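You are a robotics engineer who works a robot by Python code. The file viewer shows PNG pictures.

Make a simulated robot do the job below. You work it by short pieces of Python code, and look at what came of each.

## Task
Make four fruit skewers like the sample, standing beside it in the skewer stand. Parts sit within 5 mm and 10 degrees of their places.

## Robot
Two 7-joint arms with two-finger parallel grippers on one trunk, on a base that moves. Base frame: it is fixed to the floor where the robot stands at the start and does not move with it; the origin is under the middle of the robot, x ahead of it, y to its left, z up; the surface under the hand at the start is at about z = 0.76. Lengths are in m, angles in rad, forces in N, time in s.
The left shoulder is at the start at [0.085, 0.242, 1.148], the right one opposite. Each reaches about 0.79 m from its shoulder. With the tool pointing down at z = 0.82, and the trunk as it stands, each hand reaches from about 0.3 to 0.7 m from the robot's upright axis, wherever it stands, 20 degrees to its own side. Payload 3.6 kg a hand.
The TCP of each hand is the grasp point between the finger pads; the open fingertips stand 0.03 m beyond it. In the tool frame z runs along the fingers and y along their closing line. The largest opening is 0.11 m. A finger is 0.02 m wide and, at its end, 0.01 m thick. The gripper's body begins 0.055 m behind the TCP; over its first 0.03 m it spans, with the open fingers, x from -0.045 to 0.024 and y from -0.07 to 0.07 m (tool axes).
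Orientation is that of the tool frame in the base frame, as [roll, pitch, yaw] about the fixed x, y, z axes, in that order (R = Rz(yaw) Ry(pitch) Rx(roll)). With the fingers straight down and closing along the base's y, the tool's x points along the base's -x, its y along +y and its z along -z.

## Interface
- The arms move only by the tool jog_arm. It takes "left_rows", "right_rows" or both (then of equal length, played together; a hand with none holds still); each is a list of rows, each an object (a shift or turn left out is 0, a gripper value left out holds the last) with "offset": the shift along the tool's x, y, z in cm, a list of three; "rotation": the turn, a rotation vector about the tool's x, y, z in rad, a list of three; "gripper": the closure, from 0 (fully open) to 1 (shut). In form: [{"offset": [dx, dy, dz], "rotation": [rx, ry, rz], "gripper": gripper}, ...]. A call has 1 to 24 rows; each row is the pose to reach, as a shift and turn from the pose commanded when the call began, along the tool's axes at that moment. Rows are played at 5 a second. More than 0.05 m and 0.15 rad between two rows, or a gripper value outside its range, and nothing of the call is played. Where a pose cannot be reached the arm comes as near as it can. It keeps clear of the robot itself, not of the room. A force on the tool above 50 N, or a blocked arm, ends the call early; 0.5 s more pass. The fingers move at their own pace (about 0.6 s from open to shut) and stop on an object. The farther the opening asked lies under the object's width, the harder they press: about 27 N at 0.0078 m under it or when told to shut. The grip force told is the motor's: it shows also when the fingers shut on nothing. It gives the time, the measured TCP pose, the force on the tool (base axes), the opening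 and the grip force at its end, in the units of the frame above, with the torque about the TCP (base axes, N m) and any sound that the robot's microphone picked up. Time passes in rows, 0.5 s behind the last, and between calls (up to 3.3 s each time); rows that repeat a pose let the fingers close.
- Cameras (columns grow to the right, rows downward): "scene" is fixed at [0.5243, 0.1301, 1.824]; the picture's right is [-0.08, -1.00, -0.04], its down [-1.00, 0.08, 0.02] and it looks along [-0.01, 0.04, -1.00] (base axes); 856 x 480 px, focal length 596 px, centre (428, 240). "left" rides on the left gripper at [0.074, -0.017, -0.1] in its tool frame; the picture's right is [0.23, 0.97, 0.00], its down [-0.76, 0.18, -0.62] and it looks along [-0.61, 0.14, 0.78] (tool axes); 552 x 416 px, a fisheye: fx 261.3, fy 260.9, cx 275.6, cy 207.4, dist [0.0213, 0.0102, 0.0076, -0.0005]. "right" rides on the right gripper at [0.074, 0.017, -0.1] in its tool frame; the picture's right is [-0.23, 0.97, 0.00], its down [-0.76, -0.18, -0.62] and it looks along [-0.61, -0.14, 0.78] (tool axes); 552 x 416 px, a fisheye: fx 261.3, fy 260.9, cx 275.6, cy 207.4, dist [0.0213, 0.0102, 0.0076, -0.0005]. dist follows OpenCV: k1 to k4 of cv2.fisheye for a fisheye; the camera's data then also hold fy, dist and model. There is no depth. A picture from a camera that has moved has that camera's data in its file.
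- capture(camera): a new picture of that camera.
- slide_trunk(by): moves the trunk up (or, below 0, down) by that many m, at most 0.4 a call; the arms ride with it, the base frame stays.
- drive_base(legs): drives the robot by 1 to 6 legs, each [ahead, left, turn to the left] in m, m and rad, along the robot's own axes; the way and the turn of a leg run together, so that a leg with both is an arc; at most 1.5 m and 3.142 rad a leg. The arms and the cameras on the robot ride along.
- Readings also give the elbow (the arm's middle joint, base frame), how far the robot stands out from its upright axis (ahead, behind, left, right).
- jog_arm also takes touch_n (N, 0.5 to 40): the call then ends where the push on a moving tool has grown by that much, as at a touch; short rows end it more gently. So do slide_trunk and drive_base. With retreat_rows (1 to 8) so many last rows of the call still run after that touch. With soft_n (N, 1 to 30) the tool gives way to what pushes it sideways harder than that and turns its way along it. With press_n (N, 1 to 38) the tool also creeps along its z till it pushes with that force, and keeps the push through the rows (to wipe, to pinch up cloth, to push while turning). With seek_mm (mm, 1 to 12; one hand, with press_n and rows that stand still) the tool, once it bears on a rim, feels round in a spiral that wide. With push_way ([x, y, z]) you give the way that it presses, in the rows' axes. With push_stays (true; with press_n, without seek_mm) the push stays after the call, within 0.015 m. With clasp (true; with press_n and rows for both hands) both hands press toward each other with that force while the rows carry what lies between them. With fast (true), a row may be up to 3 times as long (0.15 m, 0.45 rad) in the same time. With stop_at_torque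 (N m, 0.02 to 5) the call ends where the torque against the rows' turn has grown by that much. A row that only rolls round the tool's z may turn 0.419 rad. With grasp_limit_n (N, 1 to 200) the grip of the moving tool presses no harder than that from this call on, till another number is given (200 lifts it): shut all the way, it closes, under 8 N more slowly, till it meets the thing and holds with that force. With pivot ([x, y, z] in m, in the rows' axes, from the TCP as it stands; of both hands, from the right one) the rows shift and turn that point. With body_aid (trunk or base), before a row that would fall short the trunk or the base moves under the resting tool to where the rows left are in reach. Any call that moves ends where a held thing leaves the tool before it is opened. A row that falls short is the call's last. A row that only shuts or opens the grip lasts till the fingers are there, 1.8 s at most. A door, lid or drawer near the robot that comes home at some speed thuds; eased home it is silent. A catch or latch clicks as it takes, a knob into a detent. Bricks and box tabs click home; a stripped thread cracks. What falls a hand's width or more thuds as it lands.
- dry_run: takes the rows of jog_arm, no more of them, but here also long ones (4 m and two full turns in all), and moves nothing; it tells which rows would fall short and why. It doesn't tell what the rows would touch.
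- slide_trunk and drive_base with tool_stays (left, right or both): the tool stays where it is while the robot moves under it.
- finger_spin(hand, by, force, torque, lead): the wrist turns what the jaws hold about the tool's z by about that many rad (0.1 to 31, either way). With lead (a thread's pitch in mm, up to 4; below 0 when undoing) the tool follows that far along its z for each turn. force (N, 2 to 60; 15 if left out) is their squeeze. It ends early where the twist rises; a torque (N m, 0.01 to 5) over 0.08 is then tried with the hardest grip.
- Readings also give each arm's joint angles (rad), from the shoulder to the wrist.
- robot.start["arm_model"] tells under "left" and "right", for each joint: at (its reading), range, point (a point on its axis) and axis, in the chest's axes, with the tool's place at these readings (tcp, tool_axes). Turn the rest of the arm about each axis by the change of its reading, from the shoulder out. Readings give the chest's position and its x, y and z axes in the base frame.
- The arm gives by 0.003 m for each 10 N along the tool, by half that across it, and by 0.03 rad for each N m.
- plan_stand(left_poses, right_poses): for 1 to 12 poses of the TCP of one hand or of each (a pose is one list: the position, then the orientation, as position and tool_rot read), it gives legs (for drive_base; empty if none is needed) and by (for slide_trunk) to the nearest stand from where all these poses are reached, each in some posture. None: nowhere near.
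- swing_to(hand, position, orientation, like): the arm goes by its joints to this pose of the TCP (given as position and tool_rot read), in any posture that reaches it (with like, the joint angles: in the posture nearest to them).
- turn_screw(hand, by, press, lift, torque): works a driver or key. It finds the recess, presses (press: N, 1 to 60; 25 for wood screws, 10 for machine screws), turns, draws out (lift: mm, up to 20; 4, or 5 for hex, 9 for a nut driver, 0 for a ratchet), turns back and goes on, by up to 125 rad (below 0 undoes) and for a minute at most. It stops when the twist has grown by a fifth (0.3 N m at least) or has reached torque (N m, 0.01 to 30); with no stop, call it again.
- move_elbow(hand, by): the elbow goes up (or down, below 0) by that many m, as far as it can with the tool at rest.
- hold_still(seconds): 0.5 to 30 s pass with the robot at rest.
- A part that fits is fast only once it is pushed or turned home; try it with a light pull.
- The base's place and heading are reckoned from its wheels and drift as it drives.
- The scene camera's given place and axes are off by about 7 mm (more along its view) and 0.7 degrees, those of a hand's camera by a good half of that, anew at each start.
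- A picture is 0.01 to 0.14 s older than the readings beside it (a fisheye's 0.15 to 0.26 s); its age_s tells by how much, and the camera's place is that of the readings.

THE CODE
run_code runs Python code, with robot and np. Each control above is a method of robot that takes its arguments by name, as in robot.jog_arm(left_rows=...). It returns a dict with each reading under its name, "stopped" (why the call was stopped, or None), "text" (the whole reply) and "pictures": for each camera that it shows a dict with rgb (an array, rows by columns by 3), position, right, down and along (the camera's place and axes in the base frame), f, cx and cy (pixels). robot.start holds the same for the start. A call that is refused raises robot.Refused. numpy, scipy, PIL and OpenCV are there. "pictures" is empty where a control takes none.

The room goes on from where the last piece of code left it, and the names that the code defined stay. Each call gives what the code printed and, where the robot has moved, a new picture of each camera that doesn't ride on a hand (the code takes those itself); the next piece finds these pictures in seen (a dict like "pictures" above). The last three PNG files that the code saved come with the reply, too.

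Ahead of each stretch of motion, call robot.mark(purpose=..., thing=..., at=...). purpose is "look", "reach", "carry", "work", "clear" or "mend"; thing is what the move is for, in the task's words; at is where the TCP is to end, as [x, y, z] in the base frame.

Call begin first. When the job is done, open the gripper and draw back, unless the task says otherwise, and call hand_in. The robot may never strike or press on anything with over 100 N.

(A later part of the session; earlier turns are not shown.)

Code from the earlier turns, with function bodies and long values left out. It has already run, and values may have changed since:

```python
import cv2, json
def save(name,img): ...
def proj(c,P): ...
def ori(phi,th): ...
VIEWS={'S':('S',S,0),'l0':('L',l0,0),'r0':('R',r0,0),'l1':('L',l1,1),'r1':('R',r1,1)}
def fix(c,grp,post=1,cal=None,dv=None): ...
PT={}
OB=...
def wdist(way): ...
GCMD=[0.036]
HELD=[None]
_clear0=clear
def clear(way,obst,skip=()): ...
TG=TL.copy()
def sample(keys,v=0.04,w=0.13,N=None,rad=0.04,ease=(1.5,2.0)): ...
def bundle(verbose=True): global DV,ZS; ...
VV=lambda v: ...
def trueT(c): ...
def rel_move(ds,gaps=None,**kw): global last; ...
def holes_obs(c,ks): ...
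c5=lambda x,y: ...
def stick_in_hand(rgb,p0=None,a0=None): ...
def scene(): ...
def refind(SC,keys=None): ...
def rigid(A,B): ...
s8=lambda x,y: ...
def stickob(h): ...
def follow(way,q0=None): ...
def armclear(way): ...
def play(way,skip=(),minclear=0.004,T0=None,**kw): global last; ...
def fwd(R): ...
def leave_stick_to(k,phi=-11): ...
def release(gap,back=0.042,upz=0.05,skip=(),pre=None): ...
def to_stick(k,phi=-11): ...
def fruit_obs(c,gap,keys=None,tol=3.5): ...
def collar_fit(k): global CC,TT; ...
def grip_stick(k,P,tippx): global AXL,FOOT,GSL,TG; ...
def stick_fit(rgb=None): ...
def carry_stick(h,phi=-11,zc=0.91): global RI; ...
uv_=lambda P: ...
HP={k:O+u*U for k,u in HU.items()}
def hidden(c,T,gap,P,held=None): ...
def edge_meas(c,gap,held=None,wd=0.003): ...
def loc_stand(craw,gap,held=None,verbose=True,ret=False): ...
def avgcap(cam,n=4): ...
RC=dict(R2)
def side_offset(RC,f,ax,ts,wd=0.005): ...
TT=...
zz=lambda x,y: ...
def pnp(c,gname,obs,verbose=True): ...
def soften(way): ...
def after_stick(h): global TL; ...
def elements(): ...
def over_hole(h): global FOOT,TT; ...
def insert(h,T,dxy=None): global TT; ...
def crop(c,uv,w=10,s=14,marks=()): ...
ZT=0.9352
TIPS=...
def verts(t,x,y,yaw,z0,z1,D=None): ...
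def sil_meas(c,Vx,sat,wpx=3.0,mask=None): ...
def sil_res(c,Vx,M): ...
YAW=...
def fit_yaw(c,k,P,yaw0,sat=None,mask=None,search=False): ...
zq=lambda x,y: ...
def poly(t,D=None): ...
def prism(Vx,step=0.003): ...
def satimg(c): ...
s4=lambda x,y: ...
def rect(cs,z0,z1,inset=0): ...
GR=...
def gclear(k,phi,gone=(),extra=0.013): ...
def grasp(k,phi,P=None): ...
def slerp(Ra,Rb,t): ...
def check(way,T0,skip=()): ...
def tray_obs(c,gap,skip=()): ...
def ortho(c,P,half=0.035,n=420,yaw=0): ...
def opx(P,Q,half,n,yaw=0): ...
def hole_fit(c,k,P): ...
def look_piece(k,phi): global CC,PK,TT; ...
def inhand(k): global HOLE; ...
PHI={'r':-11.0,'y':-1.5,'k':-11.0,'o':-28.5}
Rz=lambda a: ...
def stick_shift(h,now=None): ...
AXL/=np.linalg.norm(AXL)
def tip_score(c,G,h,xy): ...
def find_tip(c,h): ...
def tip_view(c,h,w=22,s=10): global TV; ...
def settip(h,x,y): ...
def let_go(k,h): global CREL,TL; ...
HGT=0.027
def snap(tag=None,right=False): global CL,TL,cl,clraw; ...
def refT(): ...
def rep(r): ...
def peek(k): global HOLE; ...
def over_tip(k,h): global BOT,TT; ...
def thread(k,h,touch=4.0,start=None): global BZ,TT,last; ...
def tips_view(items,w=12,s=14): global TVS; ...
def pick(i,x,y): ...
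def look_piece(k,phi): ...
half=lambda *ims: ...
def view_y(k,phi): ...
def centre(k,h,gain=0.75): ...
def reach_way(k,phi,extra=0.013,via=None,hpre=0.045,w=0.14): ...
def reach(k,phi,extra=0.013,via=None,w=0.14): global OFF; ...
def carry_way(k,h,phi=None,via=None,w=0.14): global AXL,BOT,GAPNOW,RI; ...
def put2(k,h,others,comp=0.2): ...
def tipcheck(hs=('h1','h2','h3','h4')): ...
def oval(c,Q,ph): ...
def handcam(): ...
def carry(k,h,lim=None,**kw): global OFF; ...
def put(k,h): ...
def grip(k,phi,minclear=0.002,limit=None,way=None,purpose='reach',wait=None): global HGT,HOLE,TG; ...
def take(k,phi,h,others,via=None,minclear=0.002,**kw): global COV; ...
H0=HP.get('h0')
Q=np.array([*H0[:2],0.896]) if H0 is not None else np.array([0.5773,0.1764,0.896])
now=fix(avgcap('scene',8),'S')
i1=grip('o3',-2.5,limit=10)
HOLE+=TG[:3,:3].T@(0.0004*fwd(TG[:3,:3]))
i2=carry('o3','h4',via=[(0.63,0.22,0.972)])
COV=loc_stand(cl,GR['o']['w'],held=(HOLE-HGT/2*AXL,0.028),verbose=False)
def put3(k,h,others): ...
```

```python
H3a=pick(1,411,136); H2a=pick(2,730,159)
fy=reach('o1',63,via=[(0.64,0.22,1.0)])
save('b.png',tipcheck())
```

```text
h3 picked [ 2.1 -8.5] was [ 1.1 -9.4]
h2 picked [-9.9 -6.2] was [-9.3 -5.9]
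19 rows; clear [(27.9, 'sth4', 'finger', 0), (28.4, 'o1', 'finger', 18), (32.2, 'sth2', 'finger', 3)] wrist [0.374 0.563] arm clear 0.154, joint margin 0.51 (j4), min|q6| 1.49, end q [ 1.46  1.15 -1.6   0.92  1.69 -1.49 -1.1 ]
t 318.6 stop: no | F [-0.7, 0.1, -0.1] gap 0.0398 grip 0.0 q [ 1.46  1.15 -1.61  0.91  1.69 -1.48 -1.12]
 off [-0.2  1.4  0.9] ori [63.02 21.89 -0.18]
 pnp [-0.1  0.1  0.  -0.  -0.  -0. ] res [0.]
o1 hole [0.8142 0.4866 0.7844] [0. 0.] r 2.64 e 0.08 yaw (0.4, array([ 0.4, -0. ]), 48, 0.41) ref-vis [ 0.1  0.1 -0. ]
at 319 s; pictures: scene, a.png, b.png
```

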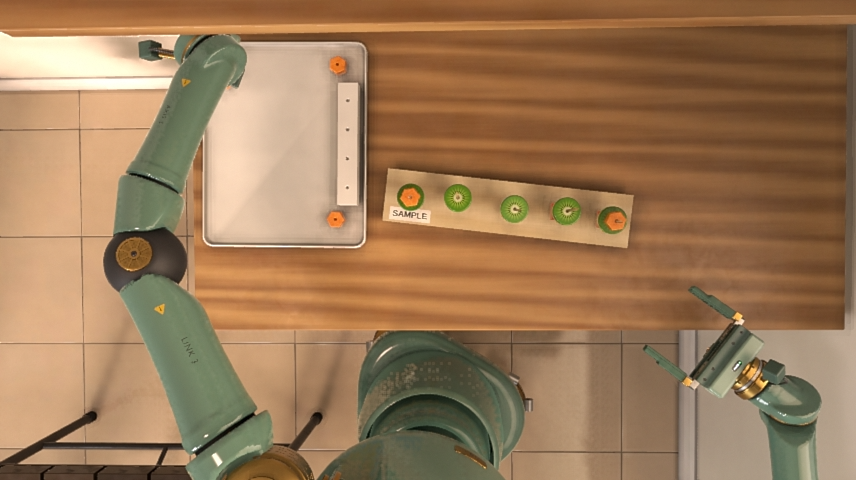

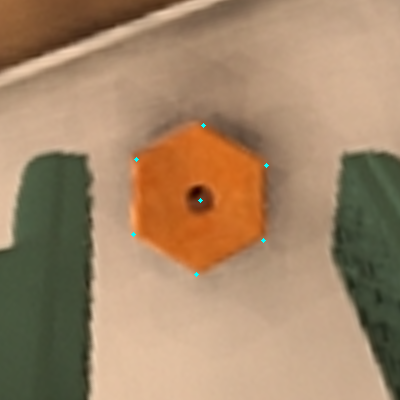

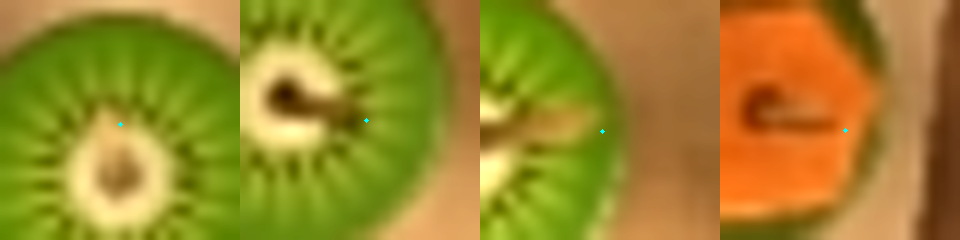

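```python
TIPS['h3']=HP['h3']*[1,1,0]+[0.002,-0.0088,ZT]; TIPS['h2']=(TIPS['h2']+H2a)/2; YAW['o1']=2.5
take('o1',62.5,'h3',['h2','h4'],via=[(0.655,0.22,0.972)])
```

```text
6 rows; clear [(12.7, 'rim', 'finger', 4), (110.4, 'o2', 'rail', 4), (125.9, 'holder', 'house', 4)] wrist [0.564 0.574] arm clear 0.247, joint margin 0.76 (j4), min|q6| 1.34, end q [ 1.36  1.07 -1.62  0.8   1.68 -1.34 -1.18]
t 321.6 stop: no | F [-0.5, 0.8, 0.3] gap 0.0263 grip 7.8 q [ 1.35  1.07 -1.6   0.79  1.66 -1.35 -1.18]
 off [-0.1  1.1 -1. ] ori [62.49 22.17 -0.09]
 grip - aim [-0.1  1.1 -1. ] ref-aim [-0.1  1.1 -1. ]
 in hand: moved [0.9 1.7] r 2.78 e 0.09 side 0.0
22 rows; clear [(7.3, 'sth3', 'held', 21), (10.3, 'sth3', 'finger', 21), (17.1, 'rim', 'held', 0)] wrist [0.378 0.572] arm clear 0.145, joint margin 0.53 (j4), min|q6| 1.37, end q [ 1.66  0.36 -1.45  1.65  1.76 -1.96 -1.1 ]
t 326.7 stop: no | F [-0.9, 0.8, -0.4] gap 0.0258 grip 8.2 q [ 1.69  0.36 -1.47  1.66  1.76 -1.95 -1.09]
 off [-1.5 -0.5 -0.7] ori [-27.65  22.36  -0.14]
 in hand: moved [ 0.3 -0.3] r 2.65 e 0.15 side 0.4
 loc [ 0.6  1.1 -0.8 -1.7  0.7 -1.3] ul:5 -0.33 ur:4 -0.12 vb:83 0.05 vf:36 0.08 mad 0.16
bottom to tip [ 2.6  0.8 -9.5] axis [-0.0022 -0.0008  1.    ] ref-vis [ 1.2  0.3 -1.2]
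at 327 s; pictures: scene, a.png, b.png
```

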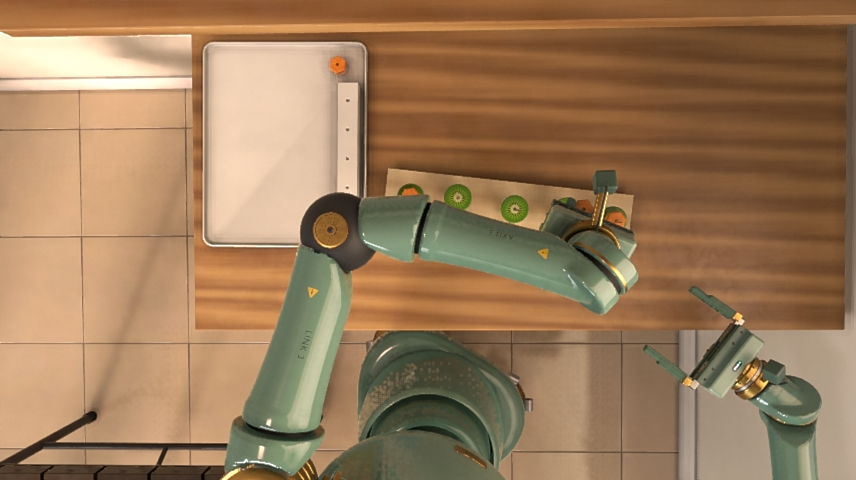

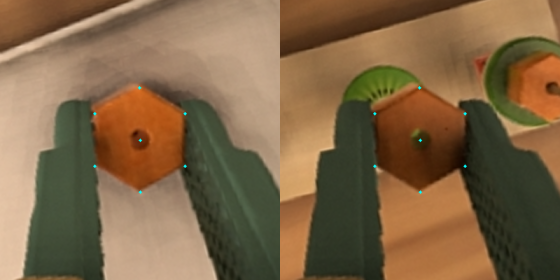

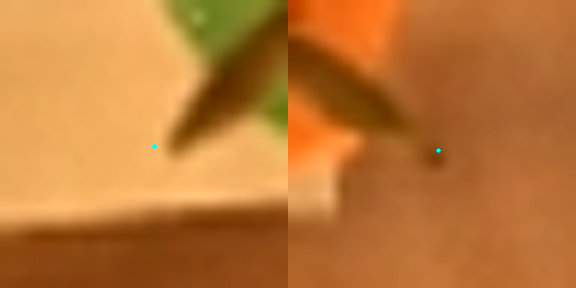

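```python
H2a=pick(0,170,158)
TT[:2,3]+=[0.0005,0.0001]
put3('o1','h3',['h2','h1'])
```

```text
h2 picked [-10.5  -6.7] was [-9.6 -6. ]
11 rows; clear [(23.7, 'sth2', 'rail', 10), (30.9, 'sth4', 'finger', 10), (40.5, 'sth4', 'held', 7)] wrist [0.448 0.449] arm clear 0.093, joint margin 0.76 (j2), min|q6| 1.83, end q [ 1.53  0.37 -1.51  1.66  1.56 -1.83 -1.13]
t 330.9 stop: stopped in row 11 (left hand): the force on the tool changed | F [-0.5, 0.7, -0.1] gap 0.0258 grip 8.1 q [ 1.54  0.38 -1.51  1.65  1.57 -1.83 -1.14]
 off [ 1.4 -0.5  4.2] ori [-27.62  21.98  -0.08]
 in hand: moved [ 0.  -0.3] r 2.87 e 0.24 side 0.2
 loc [-0.   0.7 -1.4 -0.4  0.5 -0.4] ul:5 -0.42 ur:4 -0.13 vb:83 0.01 vf:11 0.17 mad 0.13
bottom z 0.8728 (seat 0.8716) xy off hole [ 1.6 -2.8]
7 rows; clear [(26.2, 'sth4', 'finger', 0), (27.2, 'sth2', 'rail', 0), (96.0, 'sth1', 'rail', 0)] wrist [0.421 0.449] arm clear 0.098, joint margin 0.72 (j4), min|q6| 1.84, end q [ 1.71  0.39 -1.5   1.79  1.81 -1.98 -0.98]
t 333.1 stop: no | F [0.1, 0.6, -0.8] gap 0.0402 grip 0.0 q [ 1.7   0.4  -1.5   1.79  1.8  -1.97 -0.99]
 off [ 0.2 -0.5 -1.7] ori [-27.74  22.11   0.13]
 loc [ 0.2  0.3 -0.5 -0.2  0.9 -1.3] la:2 -0.07 ul:4 -0.35 ur:1 -0.59 vb:83 0.01 vf:62 0.04 mad 0.15
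tip h3 [ 2.5 -7.3] score 0.68
at 333 s; pictures: scene, a.png, b.png
```

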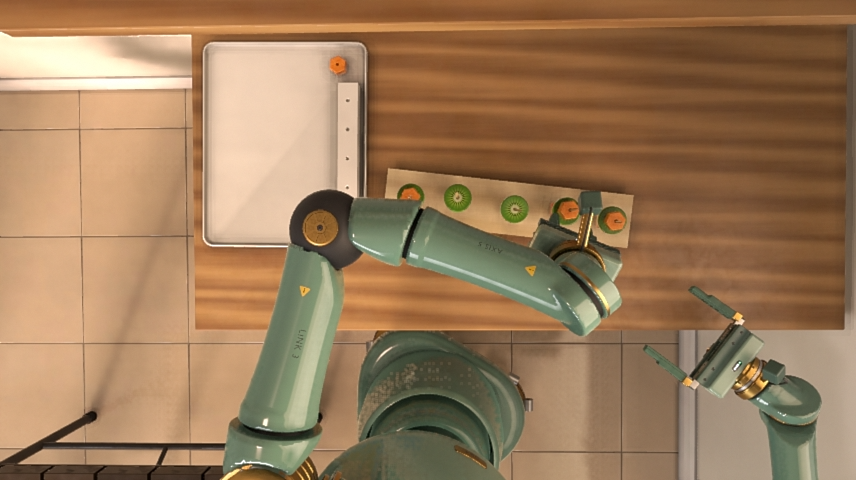

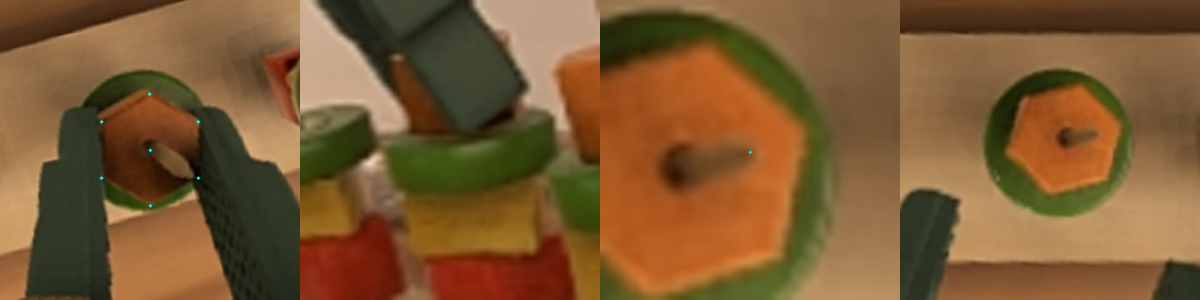

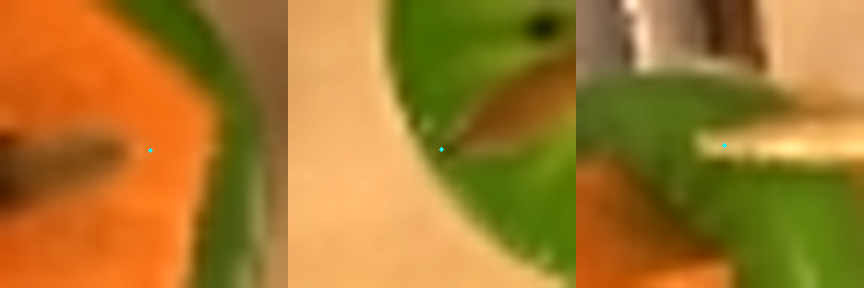

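```python
TIPS['h2']=(TIPS['h2']+pick(1,446,153)+H2a)/3; TIPS['h1']=pick(2,698,143)
fy=reach('o2',38,extra=0.012,via=[(0.66,0.17,1.0)])
save('b.png',tipcheck())
for ph in (YAW['o2']+60,):
    pg,Rg=grasp('o2',ph,PK); print(ph,_clear0([(pg,Rg,GCMD[0])],OB,['o2'])[:3])
```

```text
h2 picked [-9.9 -6.2] was [-9.6 -6. ]
h1 picked [9.5 6.5] was [8.6 4.4]
15 rows; clear [(25.6, 'sth3', 'finger', 0), (28.3, 'o2', 'finger', 14), (29.0, 'holder', 'finger', 14)] wrist [0.391 0.551] arm clear 0.143, joint margin 0.59 (j4), min|q6| 1.56, end q [ 1.47  0.88 -1.52  1.03  1.56 -1.56 -1.14]
t 336.4 stop: no | F [-0.9, -0.3, -0.6] gap 0.0382 grip 0.0 q [ 1.46  0.89 -1.5   1.04  1.56 -1.57 -1.14]
 off [-1.6  3.5  0.9] ori [38.18 21.99 -0.02]
 pnp [ 0.2  0.6  0.1 -0.1  0.   0. ] res [0.02]
o2 hole [0.8183 0.2839 0.7844] [0. 0.] r 2.71 e 0.10 yaw (-14.5, array([-0.1, -0.1]), 47, 0.52) ref-vis [ 0.2  0.7 -0.1]
45.52783030523392 [(np.float64(6.0), 'holder', 'finger', 0), (np.float64(8.2), 'rim', 'finger', 0), (np.float64(117.6), 'sample', 'wrist', 0)]
at 336 s; pictures: scene, a.png, b.png
```

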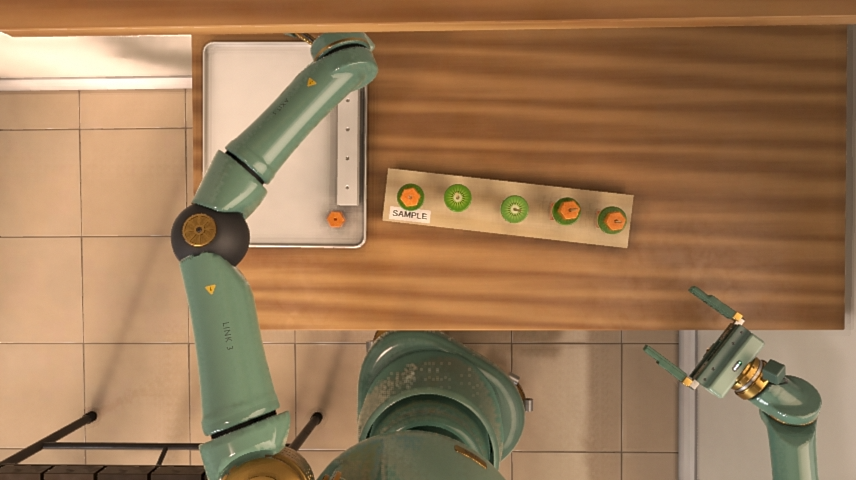

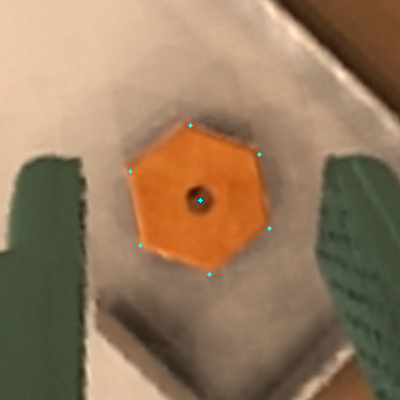

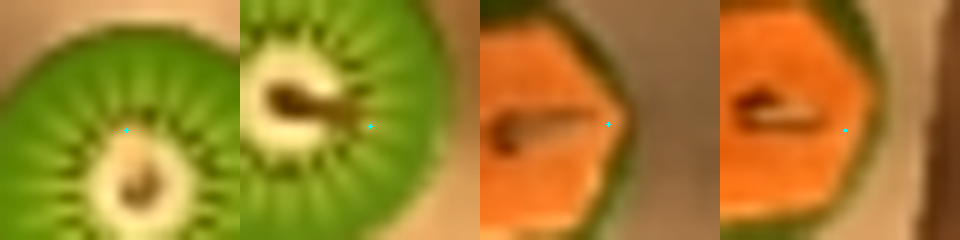

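```python
YAW['o2']=44-60
take('o2',44,'h2',['h1','h3'],via=[(0.67,0.16,0.972)],minclear=0.004)
```

```text
6 rows; clear [(6.6, 'holder', 'finger', 4), (8.4, 'rim', 'finger', 4), (117.9, 'sample', 'wrist', 4)] wrist [0.552 0.569] arm clear 0.122, joint margin 0.83 (j4), min|q6| 1.48, end q [ 1.39  0.78 -1.51  0.87  1.53 -1.48 -1.11]
t 339.3 stop: no | F [-0.4, 0.7, 2.6] gap 0.0259 grip 8.0 q [ 1.38  0.78 -1.49  0.85  1.52 -1.48 -1.12]
 off [-0.5  1.2 -0.4] ori [44.02 21.91 -0.19]
 grip - aim [-0.5  1.2 -0.4] ref-aim [-0.5  1.2 -0.4]
 in hand: moved [0.6 0.9] r 2.77 e 0.06 side -0.3
17 rows; clear [(7.3, 'sth2', 'held', 16), (10.6, 'holder', 'finger', 0), (13.3, 'sth2', 'finger', 16)] wrist [0.384 0.566] arm clear 0.126, joint margin 0.56 (j4), min|q6| 1.52, end q [ 1.67  0.61 -1.45  1.96  1.81 -1.99 -1.04]
t 343.2 stop: no | F [0.6, 0.0, 0.4] gap 0.0259 grip 7.9 q [ 1.7   0.62 -1.48  1.96  1.8  -1.96 -1.04]
 off [ 0.1  0.7 -1.3] ori [-27.33  22.16  -0.11]
 in hand: moved [ 0.3 -0.2] r 2.75 e 0.15 side 0.1
 loc [-0.2  0.8 -0.4 -0.9  1.1  0.9] la:3 0.13 ul:3 -0.50 ur:3 -0.37 vb:83 0.02 vf:46 0.06 mad 0.14
bottom to tip [ 0.6 -0.9 -8.4] axis [-0.0037  0.0013  1.    ] ref-vis [ 0.8 -0.3 -0.6]
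at 343 s; pictures: scene, a.png, b.png
```

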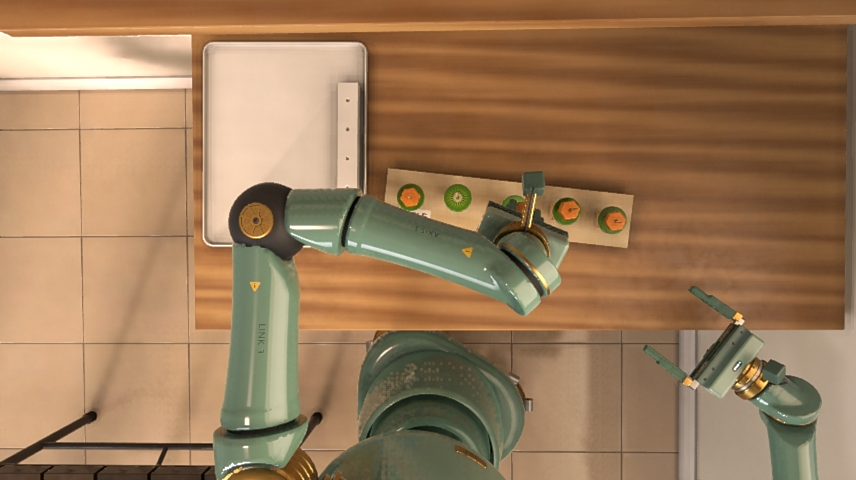

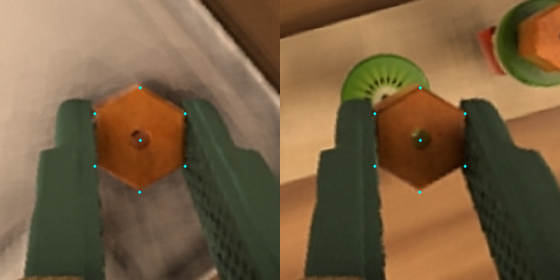

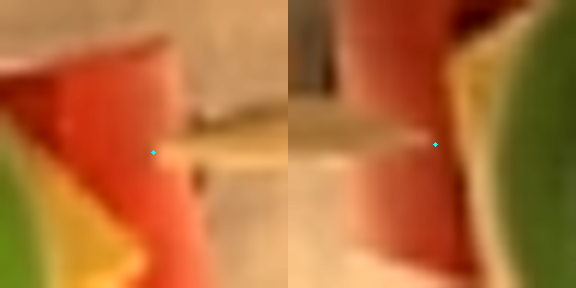

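```python
put3('o2','h2',['h1','h3'])
```

```text
11 rows; clear [(26.0, 'sth1', 'rail', 10), (30.3, 'sth3', 'finger', 10), (40.2, 'sth3', 'held', 7)] wrist [0.384 0.391] arm clear 0.095, joint margin 0.56 (j4), min|q6| 1.83, end q [ 1.52  0.63 -1.51  1.93  1.56 -1.83 -1.11]
t 347.4 stop: stopped in row 11 (left hand): the force on the tool changed | F [0.9, -0.7, 1.1] gap 0.0259 grip 7.9 q [ 1.53  0.63 -1.51  1.93  1.57 -1.84 -1.11]
 off [ 0.7 -0.8  5.6] ori [-27.34  22.25  -0.19]
 in hand: moved [ 0.2 -0.7] r 3.00 e 0.17 side 0.4
 loc [ 0.3  0.4 -1.   0.9  1.5 -0.5] ul:4 -0.18 ur:4 -0.27 vb:83 0.01 vf:8 0.12 mad 0.08
bottom z 0.8738 (seat 0.8716) xy off hole [-2.  -3.1]
7 rows; clear [(25.6, 'sth3', 'finger', 0), (30.8, 'sth1', 'finger', 0), (97.5, 'sample', 'rail', 0)] wrist [0.36 0.39] arm clear 0.100, joint margin 0.46 (j4), min|q6| 1.84, end q [ 1.71  0.65 -1.5   2.06  1.82 -1.98 -0.96]
t 349.5 stop: no | F [-0.2, -0.5, -0.5] gap 0.0403 grip 0.1 q [ 1.7   0.66 -1.5   2.06  1.81 -1.96 -0.97]
 off [ 0.1  1.6 -3.2] ori [-27.38  21.93   0.14]
 loc [ 0.1  0.6 -1.5 -0.9  2.7  0.8] la:10 0.00 ul:3 -0.38 ur:4 -0.21 vb:83 0.01 vf:64 -0.00 mad 0.14
tip h2 [-5.3 -1.5] score 0.59
at 349 s; pictures: scene, a.png, b.png
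```

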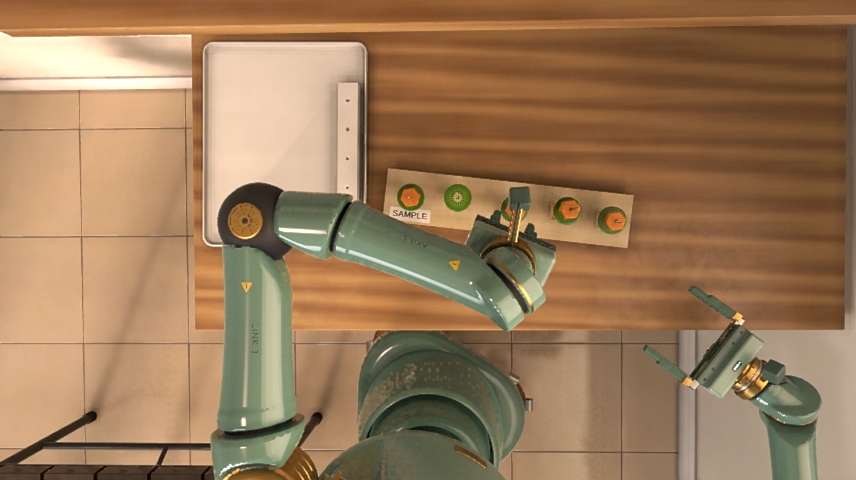

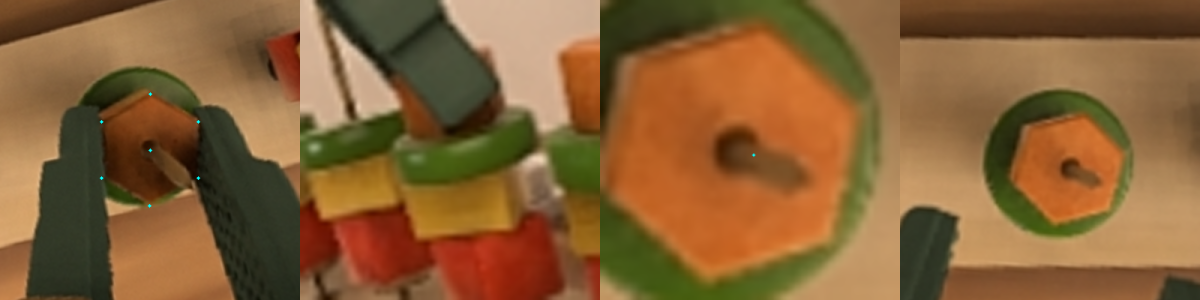

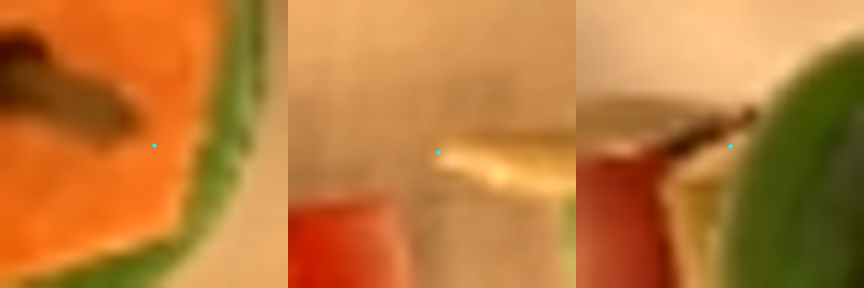

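```python
for nm in VIEWS: print(nm,end=' ')
print(PT['o4'])
for via in ([(0.60,0.2,0.995)],[(0.61,0.22,0.99)],[(0.62,0.24,0.97)]):
    for ph in (-38,22):
        way,pg,T=reach_way('o4',ph,via=via); print(via,ph,len(way),wdist(way),armclear(way)[0],clear(way,OB)[:2])
```

```text
S l0 r0 l1 r1 l2 r2 l3 l4 l5 l7 l8 l9 relh3 ins3 relh2 relh1 relr2 relr3 relr4 relr1 rely1 rely3 rely2 rely4 relk3 relk1 relk2 relk4 relo3 relo1 relo2 [0.5525 0.3129 0.7844]
[(0.6, 0.2, 0.995)] -38 12 (np.float64(0.274), np.float64(0.354)) arm clear 0.164, joint margin 0.12 (j4), min|q6| 1.02, end q [ 1.22  1.67 -1.6   2.35  1.14 -1.02 -1.97] [(np.float64(19.2), 'sample', 'finger', 4), (np.float64(27.2), 'sth2', 'finger', 0)]
[(0.6, 0.2, 0.995)] 22 12 (np.float64(0.275), np.float64(0.355)) arm clear 0.108, joint margin 0.12 (j4), min|q6| 1.74, end q [ 1.44  1.4  -1.76  2.35  1.36 -1.74 -0.5 ] [(np.float64(24.8), 'sample', 'finger', 4), (np.float64(26.6), 'sth2', 'finger', 0)]
[(0.61, 0.22, 0.99)] -38 12 (np.float64(0.275), np.float64(0.353)) arm clear 0.164, joint margin 0.12 (j4), min|q6| 1.02, end q [ 1.22  1.67 -1.6   2.35  1.14 -1.02 -1.97] [(np.float64(20.6), 'sample', 'finger', 4), (np.float64(27.3), 'sth2', 'finger', 0)]
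[(0.61, 0.22, 0.99)] 22 12 (np.float64(0.276), np.float64(0.355)) arm clear 0.108, joint margin 0.12 (j4), min|q6| 1.75, end q [ 1.43  1.4  -1.75  2.35  1.36 -1.75 -0.5 ] [(np.float64(24.0), 'sample', 'finger', 3), (np.float64(26.6), 'sth2', 'finger', 0)]
[(0.62, 0.24, 0.97)] -38 12 (np.float64(0.277), np.float64(0.353)) arm clear 0.164, joint margin 0.13 (j4), min|q6| 1.02, end q [ 1.21  1.67 -1.59  2.35  1.14 -1.02 -1.97] [(np.float64(11.9), 'sample', 'finger', 4), (np.float64(24.9), 'sth1', 'finger', 2)]
[(0.62, 0.24, 0.97)] 22 12 (np.float64(0.277), np.float64(0.355)) arm clear 0.108, joint margin 0.13 (j4), min|q6| 1.75, end q [ 1.42  1.4  -1.74  2.35  1.36 -1.75 -0.5 ] [(np.float64(14.5), 'sample', 'finger', 3), (np.float64(23.3), 'sth1', 'finger', 2)]
at 349 s; pictures: none, as the robot has not moved
```

```python
tiles=[ortho(now,PT['o4'],0.025,300,-38)]
for nm in ('l0','l1','l2','l3','l4','l5'):
    c=VIEWS[nm][1]
    try:
        cc=fix(c,'L'); u=proj(cc,PT['o4'])[0]
        if 0<u[0]<552 and 0<u[1]<416: tiles.append(ortho(cc,PT['o4'],0.025,300,-38)); print(nm)
    except Exception as e: print(nm,e)
save('a.png',np.concatenate(tiles[:5],1))
```

```text
l0
l1
l2
l3
at 349 s; pictures: a.png
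```

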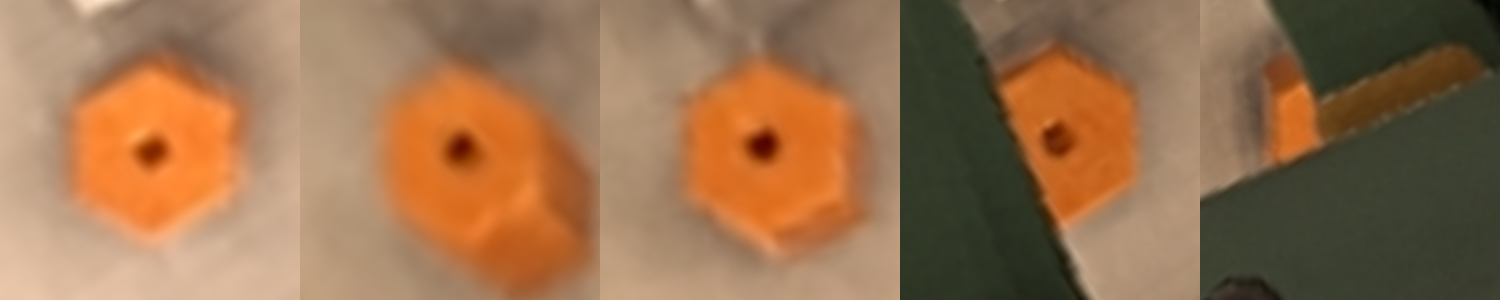

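```python
YAW['o4']=24
fy=reach('o4',-36,via=[(0.61,0.22,0.997)])
save('b.png',tipcheck())
pg,Rg=grasp('o4',-36,PK); print(_clear0([(pg,Rg,GCMD[0])],OB,['o4'])[:3])
```

```text
12 rows; clear [(25.5, 'sample', 'finger', 4), (27.3, 'sth2', 'finger', 0), (28.3, 'o4', 'finger', 11)] wrist [0.273 0.353] arm clear 0.163, joint margin 0.11 (j4), min|q6| 1.05, end q [ 1.23  1.67 -1.61  2.36  1.13 -1.05 -1.92]
t 352.1 stop: no | F [-0.3, 1.1, 0.6] gap 0.0403 grip 0.0 q [ 1.2   1.68 -1.58  2.36  1.12 -1.04 -1.92]
 off [-0.8  1.6  1.2] ori [-36.18  22.23  -0.18]
 pnp [ 1.7  1.3 -2.3 -0.1 -0.1  0.9] res [0.43 0.47]
o4 hole [0.5525 0.3126 0.7844] [-0.  -0.3] r 2.77 e 0.15 yaw (21.1, array([-0. , -0.2]), 48, 0.46) ref-vis [ 1.1  1.1 -2.7]
[(np.float64(15.8), 'rim', 'finger', 0), (np.float64(15.9), 'holder', 'finger', 0), (np.float64(89.1), 'sample', 'rail', 0)]
at 352 s; pictures: scene, a.png, b.png
```

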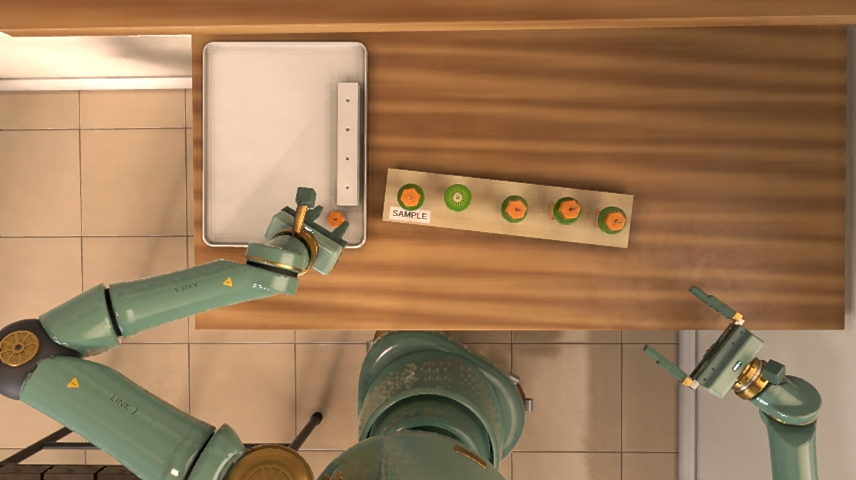

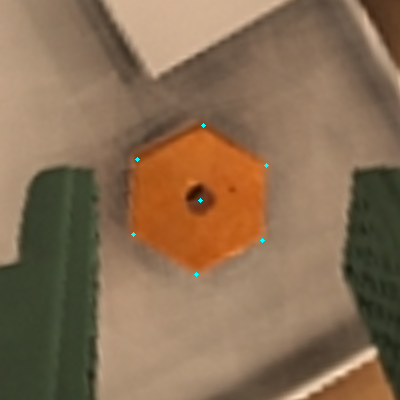

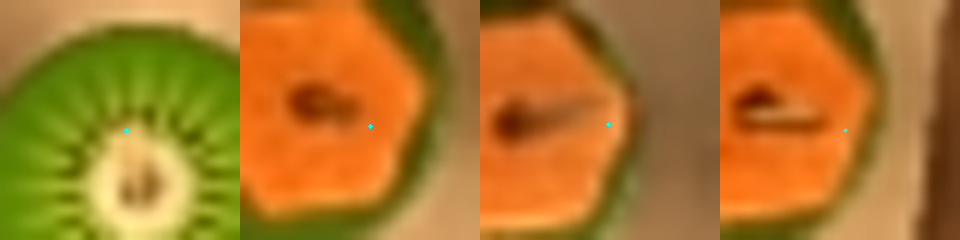

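```python
YAW['o4']=22.5
take('o4',-37.5,'h1',['h2'],via=[(0.625,0.25,0.975)])
```

```text
6 rows; clear [(11.6, 'holder', 'finger', 5), (15.9, 'rim', 'finger', 4), (88.6, 'sample', 'finger', 0)] wrist [0.286 0.309] arm clear 0.150, joint margin 0.16 (j4), min|q6| 0.93, end q [ 1.14  1.59 -1.66  2.26  0.95 -0.93 -1.88]
t 355.1 stop: no | F [-0.2, 0.4, 1.3] gap 0.0259 grip 8.4 q [ 1.12  1.58 -1.64  2.25  0.97 -0.94 -1.89]
 off [ 1.  -0.3 -0.3] ori [-37.48  21.66   0.07]
 grip - aim [ 1.  -0.3 -0.3] ref-aim [ 1.  -0.3 -0.3]
 in hand: moved [-1.1  0.7] r 2.90 e 0.26 side 0.2
15 rows; clear [(7.3, 'sth1', 'held', 14), (11.0, 'sth1', 'finger', 14), (11.4, 'holder', 'finger', 0)] wrist [0.284 0.346] arm clear 0.151, joint margin 0.15 (j4), min|q6| 0.95, end q [ 1.55  0.93 -1.31  2.12  1.81 -1.98 -1.21]
t 358.5 stop: no | F [0.0, -0.6, -0.7] gap 0.0259 grip 8.0 q [ 1.66  0.94 -1.41  2.12  1.81 -1.91 -1.23]
 off [ 0.2 -1.3  1.4] ori [-27.45  21.54  -0.14]
 in hand: moved [ 0.1 -0.2] r 2.67 e 0.12 side 0.2
 loc [-0.4  0.3 -1.9  0.2  0.1 -0.4] ul:6 -0.10 ur:4 -0.28 vb:83 -0.00 vf:9 0.11 mad 0.14
bottom to tip [ -0.6   0.7 -12.3] axis [ 0.0005 -0.0031  1.    ] ref-vis [-0.4 -0.4 -1.9]
at 359 s; pictures: scene, a.png, b.png
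```

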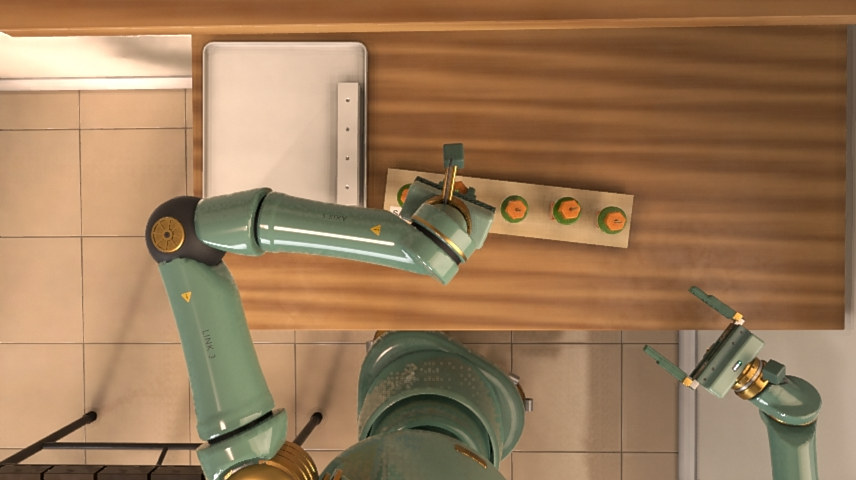

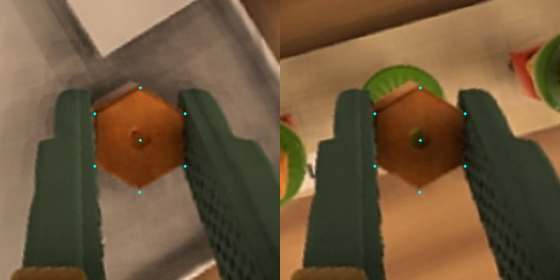

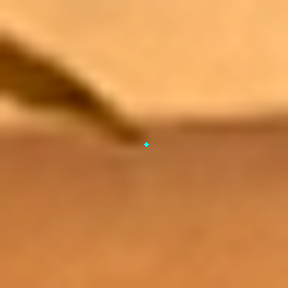

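```python
put3('o4','h1',['h2','h3'])
```

```text
11 rows; clear [(16.9, 'sample', 'rail', 10), (35.4, 'sth2', 'finger', 10), (38.0, 'sample', 'held', 6)] wrist [0.345 0.349] arm clear 0.099, joint margin 0.39 (j4), min|q6| 1.77, end q [ 1.46  0.92 -1.46  2.11  1.54 -1.77 -1.24]
t 362.6 stop: stopped in row 10 (left hand): the force on the tool changed | F [0.5, -0.5, 0.7] gap 0.0259 grip 8.1 q [ 1.48  0.92 -1.45  2.12  1.55 -1.78 -1.24]
 off [-0.   0.3  6.6] ori [-27.48  22.     0.17]
 in hand: moved [ 3.8 -2.8] r 3.29 e 0.27 side 0.1
 loc [-1.   0.3 -0.8  1.1  0.3 -0.3] ul:5 -0.10 ur:4 -0.32 vb:83 0.01 vf:5 0.25 mad 0.09
bottom z 0.8745 (seat 0.8716) xy off hole [3.3 2.9]
7 rows; clear [(19.8, 'sample', 'finger', 0), (32.3, 'sth2', 'finger', 0), (111.4, 'sth3', 'finger', 0)] wrist [0.314 0.346] arm clear 0.105, joint margin 0.26 (j4), min|q6| 1.78, end q [ 1.65  0.96 -1.43  2.25  1.81 -1.94 -1.1 ]
t 364.5 stop: no | F [0.3, -0.2, 0.1] gap 0.0399 grip 0.1 q [ 1.65  0.96 -1.43  2.24  1.81 -1.94 -1.11]
 off [ 1.8 -1.3 -1.3] ori [-27.49  22.05   0.17]
 loc [-0.9 -1.1  2.7  4.4  0.6 -0.1] ul:2 -0.37 ur:5 -0.28 vb:83 0.04 vf:60 0.09 mad 0.16
tip h1 [6.  5.9] score 0.51
at 364 s; pictures: scene, a.png, b.png
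```

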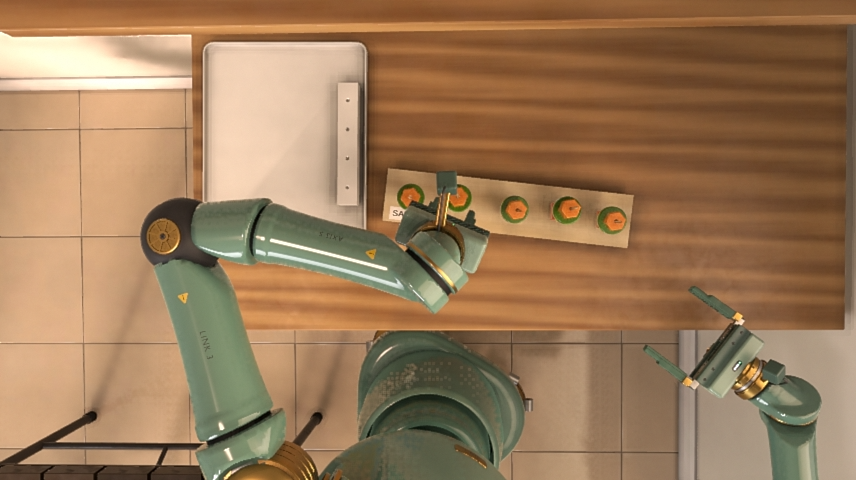

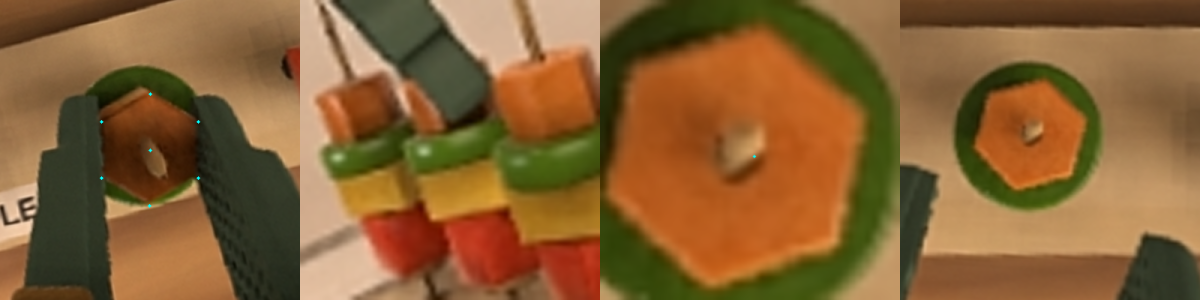

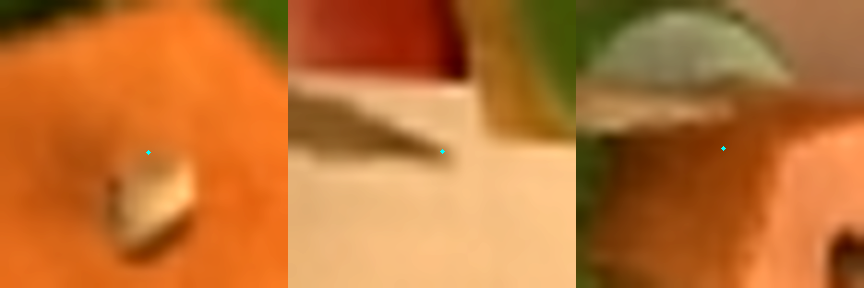

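```python
RC['rgb']=avgcap('right',6)['rgb']
us=np.array([proj(RC,[*HP[h][:2],z])[0] for h in HP for z in (0.785,0.92)]); x0,y0=np.maximum(0,(us.min(0)-25).astype(int)); x1,y1=(us.max(0)+35).astype(int); print(x0,y0,x1,y1)
save('a.png',cv2.resize(RC['rgb'][y0:y1,x0:x1],None,fx=5,fy=5,interpolation=cv2.INTER_CUBIC))
c=dict(cl); c['rgb']=avgcap('left',4)['rgb']; save('b.png',cv2.resize(c['rgb'],None,fx=2,fy=2,interpolation=cv2.INTER_CUBIC))
```

```text
184 0 376 135
at 364 s; pictures: a.png, b.png
```

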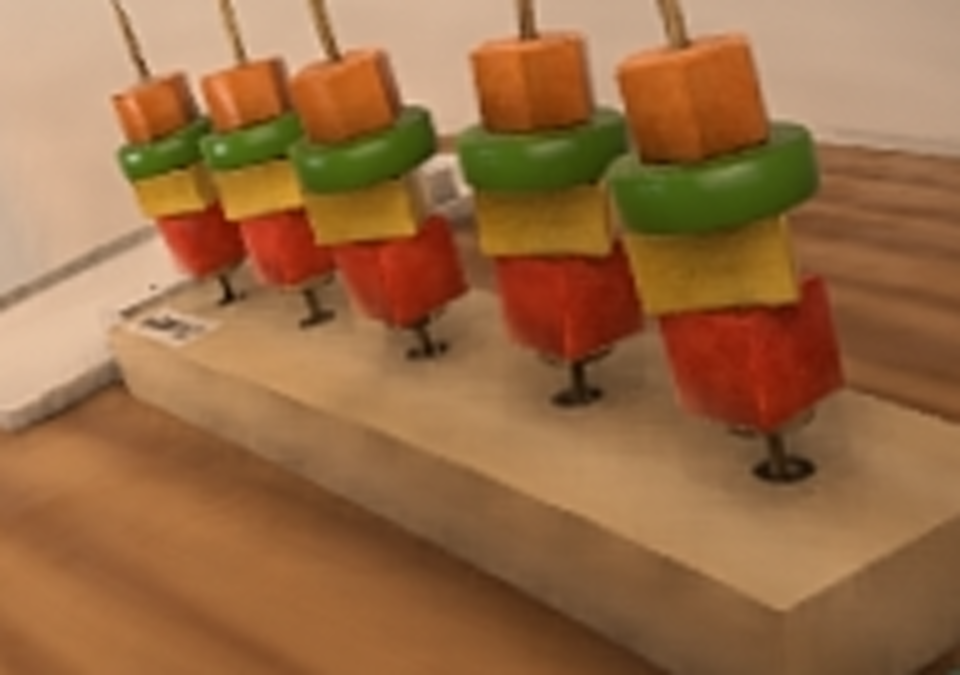

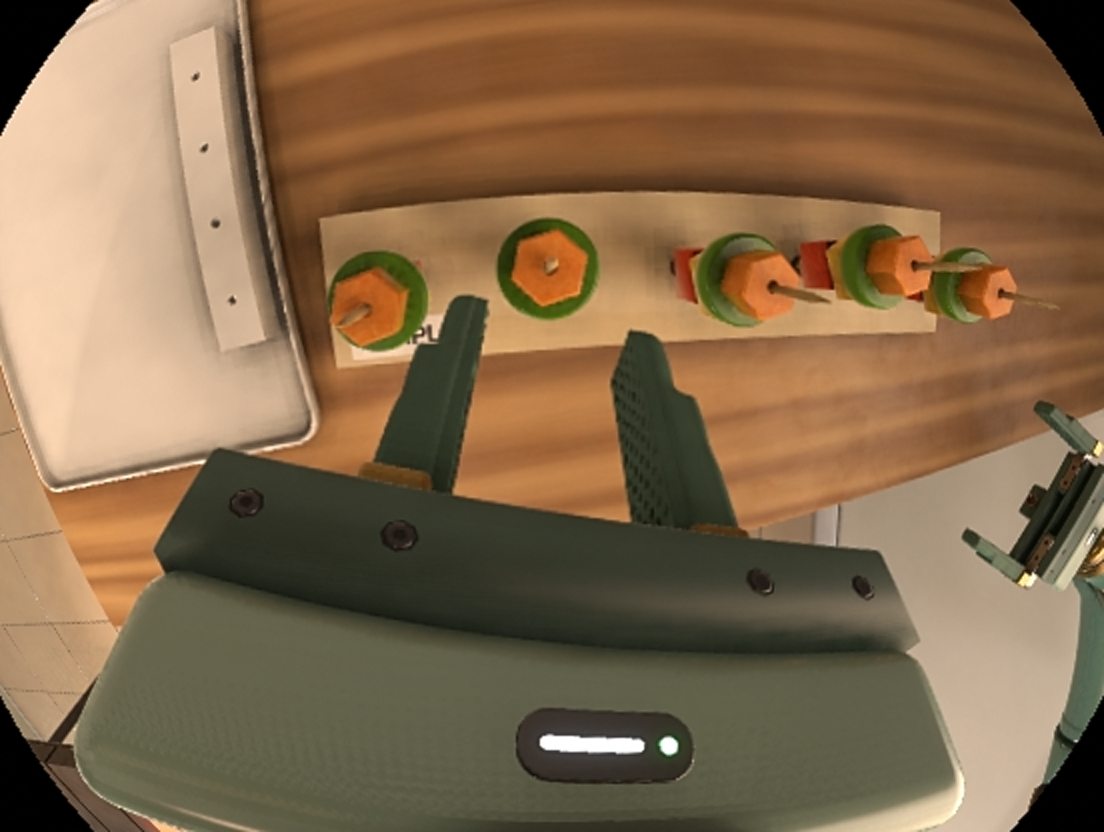

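```python
T=refT(); p,R=T[:3,3],T[:3,:3]; e=np.array([0.665,0.35,1.01])
way=soften(sample([(p,R,GCMD[0]),(p+[0.02,0.015,0.035],ori(-24,22),0.05,0.03),(np.array([0.635,0.22,1.015]),ori(-10,22),0.085,0.05),(e,ori(5,22),0.11)],v=0.044))
robot.mark(purpose='clear',thing='skewers',at=e.tolist()); play(way,T0=T,minclear=0.012)
now2=fix(avgcap('scene',8),'S')
save('a.png',np.concatenate([ortho(now2,np.array([*HP[h][:2],0.893]),0.035,260,-27.5) for h in ('h0','h1','h2','h3','h4')],1))
RC['rgb']=avgcap('right',6)['rgb']; save('b.png',cv2.resize(RC['rgb'][y0:y1,x0:x1],None,fx=5,fy=5,interpolation=cv2.INTER_CUBIC))
```

```text
10 rows; clear [(26.3, 'sth1', 'finger', 0), (33.2, 'sample', 'finger', 0), (64.8, 'sth2', 'finger', 0)] wrist [0.318 0.363] arm clear 0.178, joint margin 0.28 (j4), min|q6| 1.88, end q [ 1.67  1.56 -1.36  2.05  1.87 -1.88 -1.36]
t 366.8 stop: no | F [0.0, 0.4, 0.3] gap 0.1083 grip 0.0 q [ 1.64  1.56 -1.32  2.04  1.88 -1.88 -1.36]
 off [-0.   1.   0.8] ori [ 5.08 21.76 -0.07]
at 367 s; pictures: scene, a.png, b.png
```

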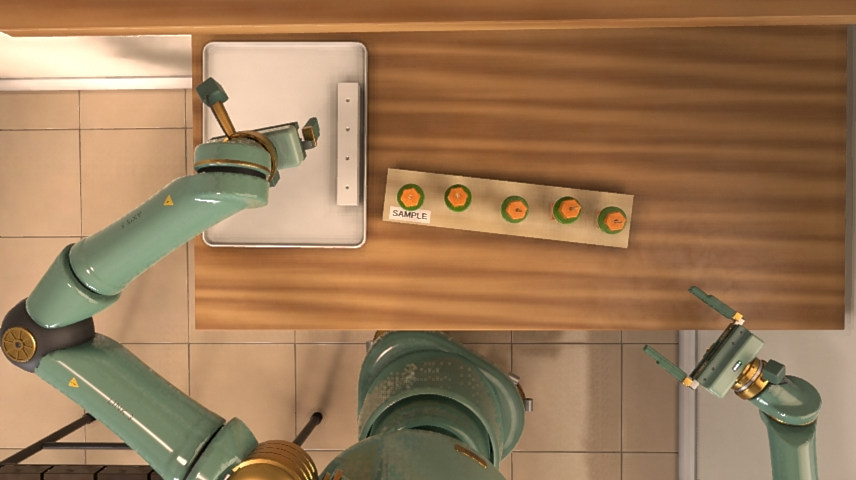

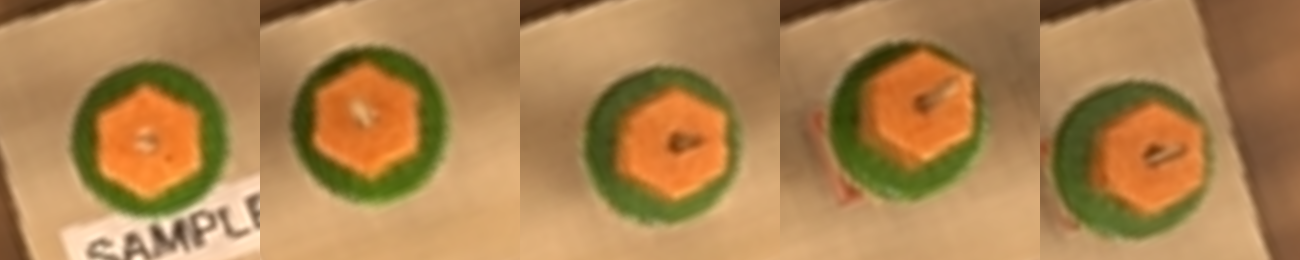

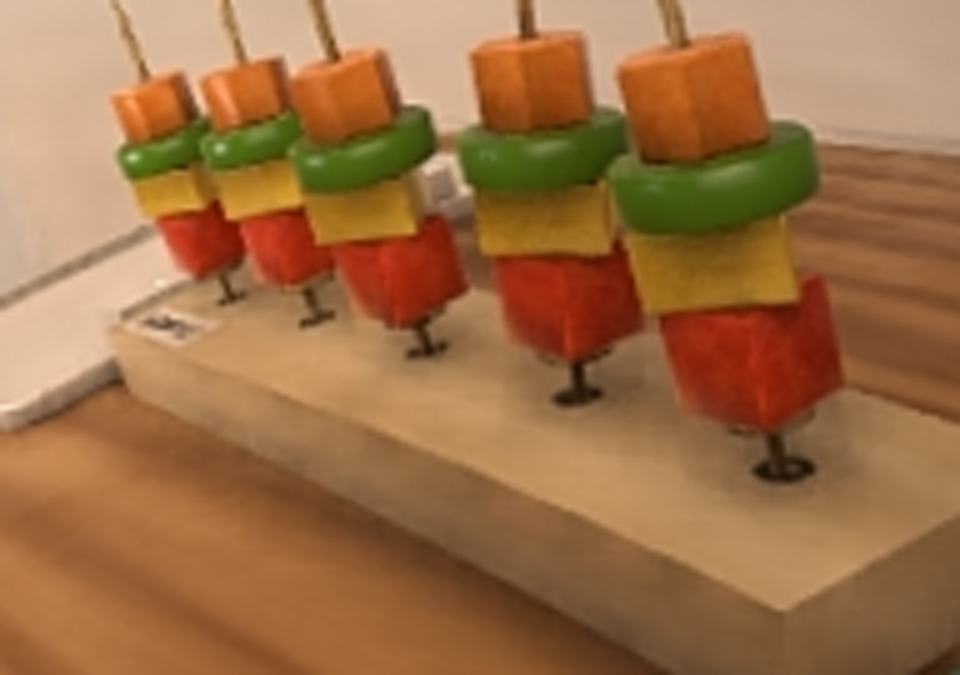

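Request:
hand_in()

```text
Handed in.
```

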